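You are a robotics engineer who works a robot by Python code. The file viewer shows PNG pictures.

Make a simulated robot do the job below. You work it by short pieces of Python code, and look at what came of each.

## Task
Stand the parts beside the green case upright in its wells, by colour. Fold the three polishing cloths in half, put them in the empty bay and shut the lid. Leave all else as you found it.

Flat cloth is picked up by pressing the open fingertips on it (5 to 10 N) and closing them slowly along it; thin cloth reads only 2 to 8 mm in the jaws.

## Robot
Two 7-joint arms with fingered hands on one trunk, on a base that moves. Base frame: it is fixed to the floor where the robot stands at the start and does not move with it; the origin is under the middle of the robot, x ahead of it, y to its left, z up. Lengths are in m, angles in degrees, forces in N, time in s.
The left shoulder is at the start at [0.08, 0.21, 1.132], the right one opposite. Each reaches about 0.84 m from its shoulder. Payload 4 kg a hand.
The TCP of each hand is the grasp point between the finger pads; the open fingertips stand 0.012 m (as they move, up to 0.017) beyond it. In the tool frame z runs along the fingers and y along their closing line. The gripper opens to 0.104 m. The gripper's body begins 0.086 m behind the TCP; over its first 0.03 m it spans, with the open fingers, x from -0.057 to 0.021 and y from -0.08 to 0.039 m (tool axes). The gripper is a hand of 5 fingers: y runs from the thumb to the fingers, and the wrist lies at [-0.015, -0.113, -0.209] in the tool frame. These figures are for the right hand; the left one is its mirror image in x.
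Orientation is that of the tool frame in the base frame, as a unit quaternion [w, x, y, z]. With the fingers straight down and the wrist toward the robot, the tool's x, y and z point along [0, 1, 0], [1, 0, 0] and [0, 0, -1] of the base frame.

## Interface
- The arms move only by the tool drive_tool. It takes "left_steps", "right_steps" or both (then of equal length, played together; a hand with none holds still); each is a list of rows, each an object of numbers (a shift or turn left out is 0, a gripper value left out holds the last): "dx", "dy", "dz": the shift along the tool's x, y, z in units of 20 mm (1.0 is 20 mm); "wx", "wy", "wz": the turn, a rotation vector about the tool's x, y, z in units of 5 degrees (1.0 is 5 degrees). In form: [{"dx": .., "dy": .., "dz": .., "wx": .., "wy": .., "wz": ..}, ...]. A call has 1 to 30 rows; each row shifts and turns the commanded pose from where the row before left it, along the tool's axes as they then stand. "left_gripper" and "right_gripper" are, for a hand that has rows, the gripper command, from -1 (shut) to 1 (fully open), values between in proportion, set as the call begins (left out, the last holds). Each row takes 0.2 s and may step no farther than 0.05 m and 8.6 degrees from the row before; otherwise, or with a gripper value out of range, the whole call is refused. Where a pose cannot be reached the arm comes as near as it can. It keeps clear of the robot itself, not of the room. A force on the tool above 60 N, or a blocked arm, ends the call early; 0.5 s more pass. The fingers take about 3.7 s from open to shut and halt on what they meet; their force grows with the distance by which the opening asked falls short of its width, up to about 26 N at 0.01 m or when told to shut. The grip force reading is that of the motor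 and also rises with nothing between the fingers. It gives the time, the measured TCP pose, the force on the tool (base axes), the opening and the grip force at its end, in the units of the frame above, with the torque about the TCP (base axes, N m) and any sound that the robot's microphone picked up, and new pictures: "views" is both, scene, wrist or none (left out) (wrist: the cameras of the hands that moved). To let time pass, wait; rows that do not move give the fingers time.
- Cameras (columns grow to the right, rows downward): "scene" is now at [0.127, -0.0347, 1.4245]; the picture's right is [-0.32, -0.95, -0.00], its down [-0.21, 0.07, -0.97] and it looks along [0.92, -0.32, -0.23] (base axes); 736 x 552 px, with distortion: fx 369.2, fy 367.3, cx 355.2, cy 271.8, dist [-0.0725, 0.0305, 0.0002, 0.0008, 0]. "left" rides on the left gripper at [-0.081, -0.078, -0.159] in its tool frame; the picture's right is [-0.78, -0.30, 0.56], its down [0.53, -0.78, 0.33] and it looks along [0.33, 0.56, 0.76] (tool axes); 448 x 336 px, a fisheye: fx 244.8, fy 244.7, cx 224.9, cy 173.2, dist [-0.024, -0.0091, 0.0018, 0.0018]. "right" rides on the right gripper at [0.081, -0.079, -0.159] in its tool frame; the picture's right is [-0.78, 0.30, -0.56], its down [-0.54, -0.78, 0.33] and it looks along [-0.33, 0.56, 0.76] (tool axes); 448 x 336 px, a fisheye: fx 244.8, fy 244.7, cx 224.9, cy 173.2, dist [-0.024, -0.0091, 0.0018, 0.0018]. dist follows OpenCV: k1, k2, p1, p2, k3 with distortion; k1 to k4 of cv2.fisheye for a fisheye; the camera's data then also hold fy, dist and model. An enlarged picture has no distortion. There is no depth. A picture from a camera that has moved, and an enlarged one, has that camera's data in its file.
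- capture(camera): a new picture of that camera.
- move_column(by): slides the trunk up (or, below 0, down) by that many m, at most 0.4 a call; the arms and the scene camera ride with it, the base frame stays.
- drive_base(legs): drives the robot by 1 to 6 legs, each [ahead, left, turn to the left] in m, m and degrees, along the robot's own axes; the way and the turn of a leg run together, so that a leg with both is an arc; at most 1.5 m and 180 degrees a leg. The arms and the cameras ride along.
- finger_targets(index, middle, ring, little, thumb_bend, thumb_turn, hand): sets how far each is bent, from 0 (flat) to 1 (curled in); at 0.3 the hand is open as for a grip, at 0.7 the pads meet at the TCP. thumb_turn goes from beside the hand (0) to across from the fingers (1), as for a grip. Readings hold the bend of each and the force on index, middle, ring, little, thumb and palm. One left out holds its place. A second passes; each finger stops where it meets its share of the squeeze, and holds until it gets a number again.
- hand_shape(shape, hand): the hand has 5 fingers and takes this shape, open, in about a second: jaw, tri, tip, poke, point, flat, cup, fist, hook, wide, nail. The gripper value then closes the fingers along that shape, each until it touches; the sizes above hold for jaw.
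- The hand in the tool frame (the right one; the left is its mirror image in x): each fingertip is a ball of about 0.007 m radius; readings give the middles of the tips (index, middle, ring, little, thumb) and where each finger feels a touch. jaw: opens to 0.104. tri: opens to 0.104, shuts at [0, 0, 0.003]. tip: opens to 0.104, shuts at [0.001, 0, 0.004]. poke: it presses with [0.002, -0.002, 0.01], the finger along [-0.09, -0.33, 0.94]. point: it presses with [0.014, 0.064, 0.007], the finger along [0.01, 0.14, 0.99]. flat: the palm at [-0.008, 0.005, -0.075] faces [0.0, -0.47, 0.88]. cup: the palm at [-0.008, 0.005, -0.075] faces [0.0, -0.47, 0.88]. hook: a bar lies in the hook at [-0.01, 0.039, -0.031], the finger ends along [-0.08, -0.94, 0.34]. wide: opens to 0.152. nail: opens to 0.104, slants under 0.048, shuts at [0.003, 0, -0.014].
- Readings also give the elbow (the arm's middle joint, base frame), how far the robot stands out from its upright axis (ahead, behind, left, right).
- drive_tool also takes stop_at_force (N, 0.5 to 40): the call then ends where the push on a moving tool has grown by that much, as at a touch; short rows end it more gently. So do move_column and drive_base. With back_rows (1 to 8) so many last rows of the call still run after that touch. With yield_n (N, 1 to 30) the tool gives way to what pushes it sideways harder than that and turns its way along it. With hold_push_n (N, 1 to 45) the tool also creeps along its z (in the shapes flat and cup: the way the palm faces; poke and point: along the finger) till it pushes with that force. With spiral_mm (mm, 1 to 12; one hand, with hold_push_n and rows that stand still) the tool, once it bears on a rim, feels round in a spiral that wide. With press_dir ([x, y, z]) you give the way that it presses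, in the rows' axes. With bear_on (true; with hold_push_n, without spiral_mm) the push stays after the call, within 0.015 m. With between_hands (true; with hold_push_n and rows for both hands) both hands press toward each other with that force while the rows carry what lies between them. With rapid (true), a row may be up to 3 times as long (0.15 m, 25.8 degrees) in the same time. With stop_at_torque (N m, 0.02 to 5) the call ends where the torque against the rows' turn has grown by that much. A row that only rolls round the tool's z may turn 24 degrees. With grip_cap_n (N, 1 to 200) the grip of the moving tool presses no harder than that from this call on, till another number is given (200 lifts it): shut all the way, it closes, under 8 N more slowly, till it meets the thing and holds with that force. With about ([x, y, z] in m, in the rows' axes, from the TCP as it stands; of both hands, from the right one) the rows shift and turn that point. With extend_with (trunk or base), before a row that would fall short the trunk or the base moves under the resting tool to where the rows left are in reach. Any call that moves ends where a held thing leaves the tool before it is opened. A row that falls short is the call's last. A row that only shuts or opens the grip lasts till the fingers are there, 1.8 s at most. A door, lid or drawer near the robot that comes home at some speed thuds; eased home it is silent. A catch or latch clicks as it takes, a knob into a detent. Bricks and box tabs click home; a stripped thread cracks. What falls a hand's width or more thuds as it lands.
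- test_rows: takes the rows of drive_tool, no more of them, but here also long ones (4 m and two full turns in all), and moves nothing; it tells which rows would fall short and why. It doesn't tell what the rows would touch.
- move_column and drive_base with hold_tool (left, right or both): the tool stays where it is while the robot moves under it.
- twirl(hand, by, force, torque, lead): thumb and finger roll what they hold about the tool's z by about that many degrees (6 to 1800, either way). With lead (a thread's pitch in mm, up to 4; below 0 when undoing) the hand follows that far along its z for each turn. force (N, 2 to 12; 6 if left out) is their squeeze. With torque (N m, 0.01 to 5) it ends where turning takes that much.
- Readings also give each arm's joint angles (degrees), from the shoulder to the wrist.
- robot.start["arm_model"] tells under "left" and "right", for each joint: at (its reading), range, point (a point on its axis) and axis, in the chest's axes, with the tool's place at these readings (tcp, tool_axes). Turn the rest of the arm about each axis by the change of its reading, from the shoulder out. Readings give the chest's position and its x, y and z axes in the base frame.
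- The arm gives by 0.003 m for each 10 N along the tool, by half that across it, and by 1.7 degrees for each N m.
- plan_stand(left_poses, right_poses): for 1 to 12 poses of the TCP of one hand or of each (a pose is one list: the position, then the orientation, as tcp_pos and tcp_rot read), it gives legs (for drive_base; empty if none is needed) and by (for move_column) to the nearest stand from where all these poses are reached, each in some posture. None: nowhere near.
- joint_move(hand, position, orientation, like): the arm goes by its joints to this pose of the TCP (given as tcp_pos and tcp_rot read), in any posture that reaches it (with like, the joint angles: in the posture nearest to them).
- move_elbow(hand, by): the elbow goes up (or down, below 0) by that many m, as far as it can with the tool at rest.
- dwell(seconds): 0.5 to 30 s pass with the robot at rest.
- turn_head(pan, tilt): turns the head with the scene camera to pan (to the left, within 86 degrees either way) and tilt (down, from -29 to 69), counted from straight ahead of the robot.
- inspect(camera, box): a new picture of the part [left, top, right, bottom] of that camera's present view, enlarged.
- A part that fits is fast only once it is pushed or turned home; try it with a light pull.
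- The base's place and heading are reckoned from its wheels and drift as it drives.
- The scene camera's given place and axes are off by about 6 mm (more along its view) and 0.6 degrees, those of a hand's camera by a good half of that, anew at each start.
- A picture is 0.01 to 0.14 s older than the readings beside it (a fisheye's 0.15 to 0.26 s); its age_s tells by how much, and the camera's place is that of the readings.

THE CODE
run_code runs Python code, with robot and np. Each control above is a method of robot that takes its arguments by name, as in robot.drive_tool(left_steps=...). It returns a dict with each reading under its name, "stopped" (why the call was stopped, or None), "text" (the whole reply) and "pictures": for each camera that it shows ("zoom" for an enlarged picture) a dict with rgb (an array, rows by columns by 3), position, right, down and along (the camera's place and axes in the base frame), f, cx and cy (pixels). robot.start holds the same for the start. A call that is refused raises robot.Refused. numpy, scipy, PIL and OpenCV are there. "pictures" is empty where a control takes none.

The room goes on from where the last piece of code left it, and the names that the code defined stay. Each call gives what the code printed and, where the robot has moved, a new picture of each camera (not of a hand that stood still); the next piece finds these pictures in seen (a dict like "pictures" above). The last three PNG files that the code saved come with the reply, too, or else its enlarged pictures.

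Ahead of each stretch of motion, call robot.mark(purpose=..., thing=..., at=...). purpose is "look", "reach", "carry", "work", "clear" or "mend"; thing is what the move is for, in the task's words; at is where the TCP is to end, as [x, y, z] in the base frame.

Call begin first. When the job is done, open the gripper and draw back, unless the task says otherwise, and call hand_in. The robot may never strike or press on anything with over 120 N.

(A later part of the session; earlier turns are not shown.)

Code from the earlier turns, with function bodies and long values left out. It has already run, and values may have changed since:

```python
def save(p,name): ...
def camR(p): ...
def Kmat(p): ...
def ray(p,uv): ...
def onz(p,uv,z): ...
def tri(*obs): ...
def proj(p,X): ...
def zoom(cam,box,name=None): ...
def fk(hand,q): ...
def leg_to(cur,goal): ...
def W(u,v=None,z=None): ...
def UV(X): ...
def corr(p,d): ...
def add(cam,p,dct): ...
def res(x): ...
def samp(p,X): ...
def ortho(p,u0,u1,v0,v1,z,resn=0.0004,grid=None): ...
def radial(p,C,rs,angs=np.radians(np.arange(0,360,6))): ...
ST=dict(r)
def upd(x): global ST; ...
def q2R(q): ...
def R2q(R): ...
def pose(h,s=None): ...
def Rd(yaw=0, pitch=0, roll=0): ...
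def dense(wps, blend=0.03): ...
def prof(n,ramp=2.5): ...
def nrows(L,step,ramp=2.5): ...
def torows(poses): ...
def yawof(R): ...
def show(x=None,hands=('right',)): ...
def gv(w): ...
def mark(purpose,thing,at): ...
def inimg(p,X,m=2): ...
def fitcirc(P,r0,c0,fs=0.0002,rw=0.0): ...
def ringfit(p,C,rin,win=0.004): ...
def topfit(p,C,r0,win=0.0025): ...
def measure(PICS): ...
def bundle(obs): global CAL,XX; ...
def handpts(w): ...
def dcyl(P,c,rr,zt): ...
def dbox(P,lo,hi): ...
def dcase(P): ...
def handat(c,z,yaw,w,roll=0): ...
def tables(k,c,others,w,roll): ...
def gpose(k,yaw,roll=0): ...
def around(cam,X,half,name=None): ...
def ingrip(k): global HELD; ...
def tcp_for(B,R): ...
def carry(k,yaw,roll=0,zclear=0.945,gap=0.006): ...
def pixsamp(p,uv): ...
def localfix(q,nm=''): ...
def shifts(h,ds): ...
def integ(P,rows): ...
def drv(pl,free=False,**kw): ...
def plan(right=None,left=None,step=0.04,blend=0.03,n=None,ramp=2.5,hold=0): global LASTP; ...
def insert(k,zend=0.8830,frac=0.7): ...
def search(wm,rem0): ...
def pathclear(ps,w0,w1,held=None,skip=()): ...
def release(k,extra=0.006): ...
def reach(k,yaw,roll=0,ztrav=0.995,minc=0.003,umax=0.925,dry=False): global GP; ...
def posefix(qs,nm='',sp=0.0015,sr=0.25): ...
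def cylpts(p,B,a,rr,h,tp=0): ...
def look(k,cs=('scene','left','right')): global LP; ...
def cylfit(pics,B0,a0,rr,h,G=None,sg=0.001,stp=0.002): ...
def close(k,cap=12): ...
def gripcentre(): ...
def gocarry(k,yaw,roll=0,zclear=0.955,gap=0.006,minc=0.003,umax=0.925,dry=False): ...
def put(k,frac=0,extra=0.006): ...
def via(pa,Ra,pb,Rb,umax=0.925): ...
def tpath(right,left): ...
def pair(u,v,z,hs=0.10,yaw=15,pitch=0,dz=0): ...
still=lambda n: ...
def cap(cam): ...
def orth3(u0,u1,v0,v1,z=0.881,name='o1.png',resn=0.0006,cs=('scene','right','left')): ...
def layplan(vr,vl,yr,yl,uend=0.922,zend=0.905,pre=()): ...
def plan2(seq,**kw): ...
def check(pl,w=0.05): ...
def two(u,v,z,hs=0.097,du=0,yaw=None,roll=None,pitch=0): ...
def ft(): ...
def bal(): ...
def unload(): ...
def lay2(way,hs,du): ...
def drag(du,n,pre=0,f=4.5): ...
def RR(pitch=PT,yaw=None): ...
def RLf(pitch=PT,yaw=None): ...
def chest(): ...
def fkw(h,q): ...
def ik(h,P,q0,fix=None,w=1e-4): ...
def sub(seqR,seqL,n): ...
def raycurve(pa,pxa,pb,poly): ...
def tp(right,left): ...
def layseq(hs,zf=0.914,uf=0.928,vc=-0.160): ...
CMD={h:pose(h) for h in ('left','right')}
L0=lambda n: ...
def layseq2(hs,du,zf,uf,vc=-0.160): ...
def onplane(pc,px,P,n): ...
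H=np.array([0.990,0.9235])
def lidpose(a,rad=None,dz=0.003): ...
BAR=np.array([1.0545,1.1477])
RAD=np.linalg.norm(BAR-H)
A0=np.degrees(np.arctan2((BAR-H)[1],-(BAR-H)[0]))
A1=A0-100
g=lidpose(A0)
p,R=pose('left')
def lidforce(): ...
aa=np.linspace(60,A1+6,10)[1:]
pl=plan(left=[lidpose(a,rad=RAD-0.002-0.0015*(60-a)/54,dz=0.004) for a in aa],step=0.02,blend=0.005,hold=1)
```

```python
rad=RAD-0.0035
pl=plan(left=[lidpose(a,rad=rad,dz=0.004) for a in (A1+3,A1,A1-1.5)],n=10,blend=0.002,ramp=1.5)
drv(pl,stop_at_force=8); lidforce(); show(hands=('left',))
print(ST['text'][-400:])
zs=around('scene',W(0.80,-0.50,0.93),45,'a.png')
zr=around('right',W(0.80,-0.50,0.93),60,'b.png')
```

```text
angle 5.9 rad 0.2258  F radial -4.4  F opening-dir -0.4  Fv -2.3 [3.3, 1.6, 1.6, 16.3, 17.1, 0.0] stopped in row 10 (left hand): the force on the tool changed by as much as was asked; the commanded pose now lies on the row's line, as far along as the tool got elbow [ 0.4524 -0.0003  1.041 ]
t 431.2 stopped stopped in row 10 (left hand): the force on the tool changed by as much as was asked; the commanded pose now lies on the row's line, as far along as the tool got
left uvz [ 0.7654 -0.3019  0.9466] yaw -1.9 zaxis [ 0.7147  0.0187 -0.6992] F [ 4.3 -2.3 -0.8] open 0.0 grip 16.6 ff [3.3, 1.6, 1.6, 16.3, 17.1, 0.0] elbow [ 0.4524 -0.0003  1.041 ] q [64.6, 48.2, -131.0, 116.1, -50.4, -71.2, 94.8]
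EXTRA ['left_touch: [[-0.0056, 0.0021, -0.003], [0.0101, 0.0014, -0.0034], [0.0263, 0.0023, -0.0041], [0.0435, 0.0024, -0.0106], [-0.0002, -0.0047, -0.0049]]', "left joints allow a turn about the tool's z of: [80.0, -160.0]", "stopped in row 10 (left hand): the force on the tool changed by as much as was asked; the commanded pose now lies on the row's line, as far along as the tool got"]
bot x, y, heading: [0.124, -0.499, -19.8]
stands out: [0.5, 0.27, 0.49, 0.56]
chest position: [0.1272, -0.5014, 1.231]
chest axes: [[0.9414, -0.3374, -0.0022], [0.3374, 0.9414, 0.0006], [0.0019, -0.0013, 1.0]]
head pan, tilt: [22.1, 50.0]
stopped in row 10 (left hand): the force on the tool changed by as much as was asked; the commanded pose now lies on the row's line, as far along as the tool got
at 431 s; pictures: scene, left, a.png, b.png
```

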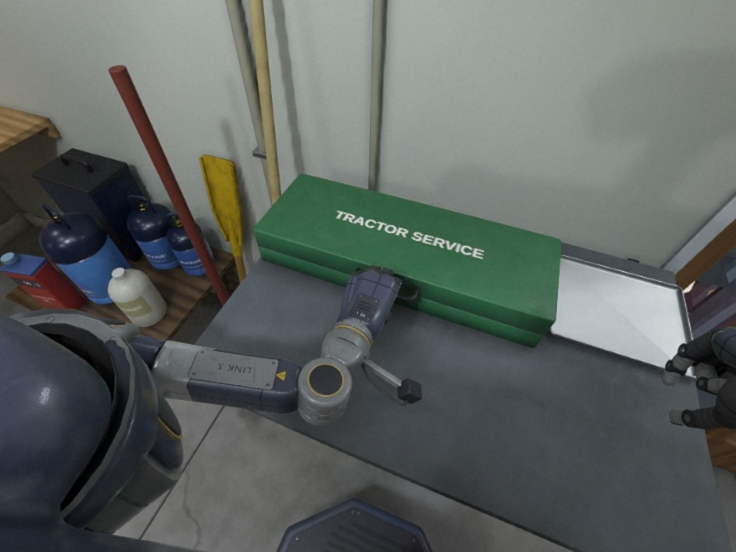

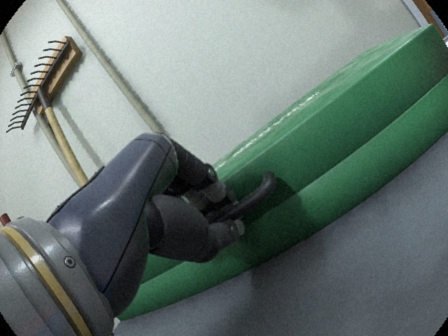

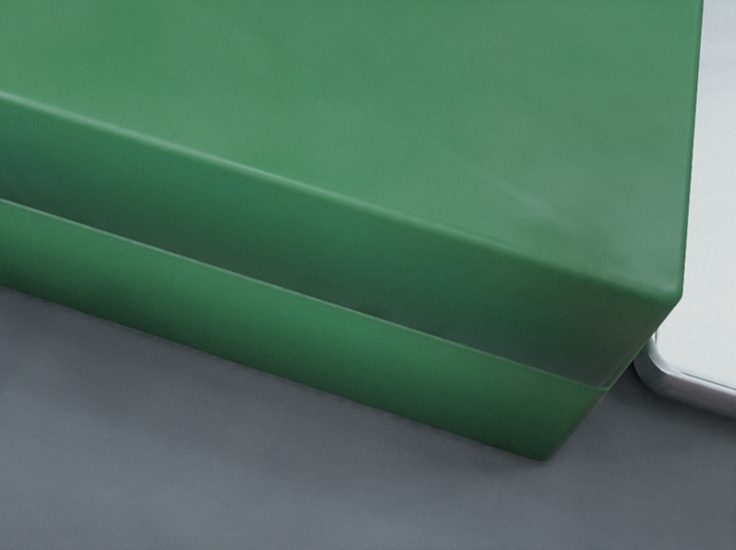

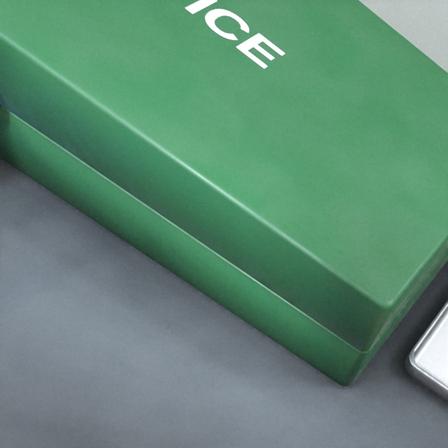

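```python
p,R=pose('left'); CMD['left']=(p,R)
mark('clear','lid',W(0.66,-0.22,1.08))
drv({'left_steps':shifts('left',[W(-0.003,0,0)-W(0,0,0),[0,0,0],[0,0,0]])},left_gripper=gv(0.024))
print(ST['left_opening'],ST['left_finger forces'],UV(ST['left_wrist_force']).round(1))
p,R=CMD['left']
drv(plan(left=[(p-R[:,2]*0.035,R)],n=3))
print(ST['stopped'],ST['left_finger forces'])
pl=plan(left=[(W(0.70,-0.28,1.02),Rd(0,35,0)),(W(0.67,-0.24,1.08),Rd(0,20,0))],right=[(W(0.65,-0.66,1.08),Rd(5,0,6))] if False else None,step=0.02,hold=3)
print(robot.test_rows(**pl)['text'][:60])
pl['right_steps']=[{'dx':0.0}]*len(pl['left_steps'])
drv(pl,left_gripper=1,right_gripper=1)
show(hands=('left','right'))
zs=around('scene',W(0.86,-0.29,0.93),120,'a.png')
zl=around('left',W(0.79,-0.29,0.93),130,'b.png')
```

```text
0.0232 [0.0, 2.1, 0.0, 0.0, 0.1, 0.0] [-2.2 -1.2 -1.8]
None [0.1, 0.1, 0.1, 0.0, 0.0, 0.2]
left hand would fall short: row 6, 7, 8, 9, 10 (row 6: the a
t 436.3 stopped None
left uvz [ 0.692  -0.267   1.0325] yaw 0.9 zaxis [ 0.5165 -0.0234 -0.856 ] F [ 0.  -0.9 -2. ] open 0.1011 grip 0.0 ff [0.0, 0.1, 0.0, 0.1, 0.0, 0.0] elbow [0.4248 0.0375 1.08  ] q [73.1, 58.0, -117.9, 144.5, -15.2, -80.2, 74.9]
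right uvz [ 0.6517 -0.6598  1.0808] yaw 4.9 zaxis [-0.0086  0.0979 -0.9952] F [ 0.7  0.1 -0.2] open 0.0911 grip 0.1 ff [0.0, 0.0, 0.0, 0.0, 0.1, 0.2] elbow [ 0.4126 -0.9055  1.104 ] q [77.6, 66.8, -58.3, 135.1, 71.3, -97.3, 40.3]
EXTRA ["left hand out of reach, approached as far as the arm can: row 6 (row 6: the arm would meet the robot's body; short by 0.008 m and 2.0 degrees)", "left joints allow a turn about the tool's z of: [0.0, -50.0]", "right joints allow a turn about the tool's z of: [60.0, -170.0]"]
at 437 s; pictures: scene, right, left, a.png, b.png
```

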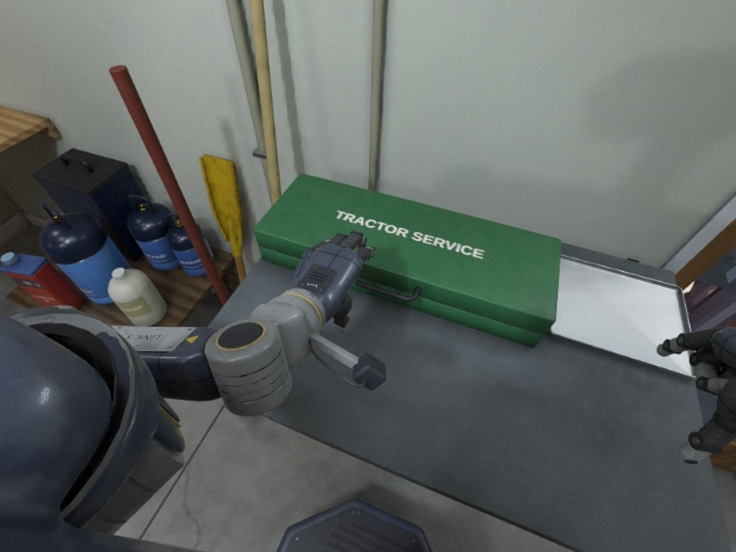

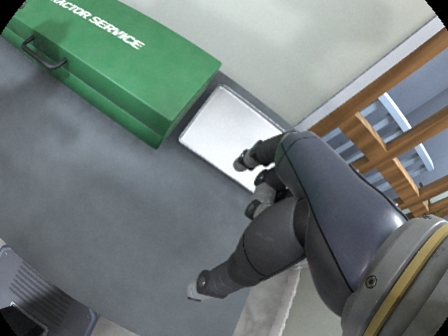

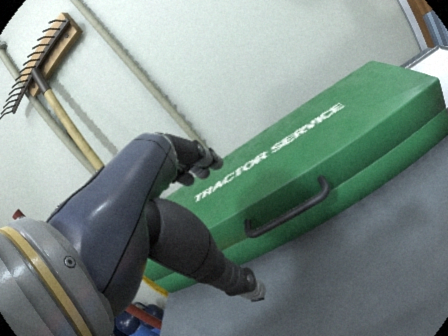

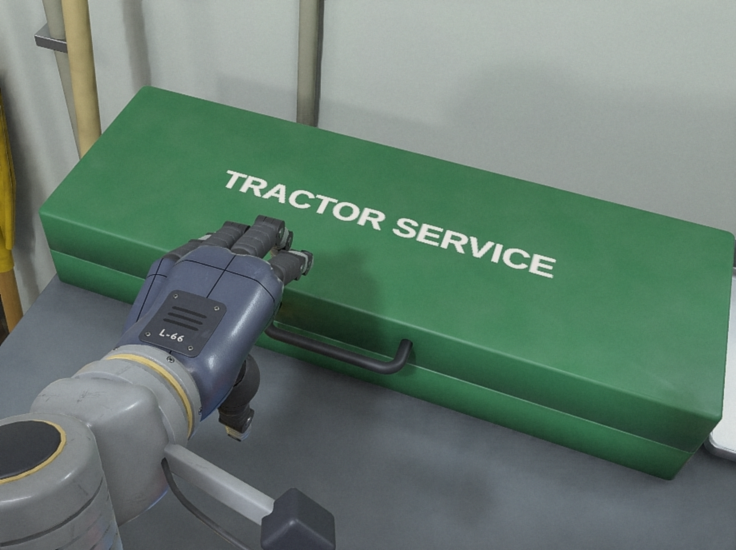

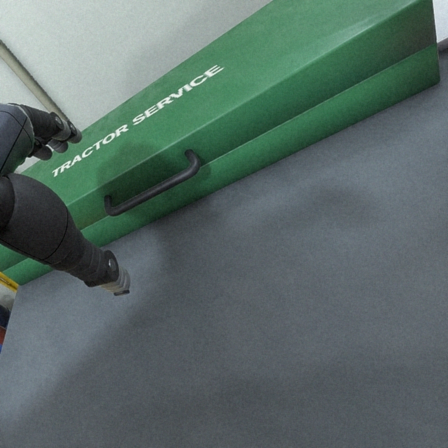

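Request:
hand_in()

```text
Handed in.
```

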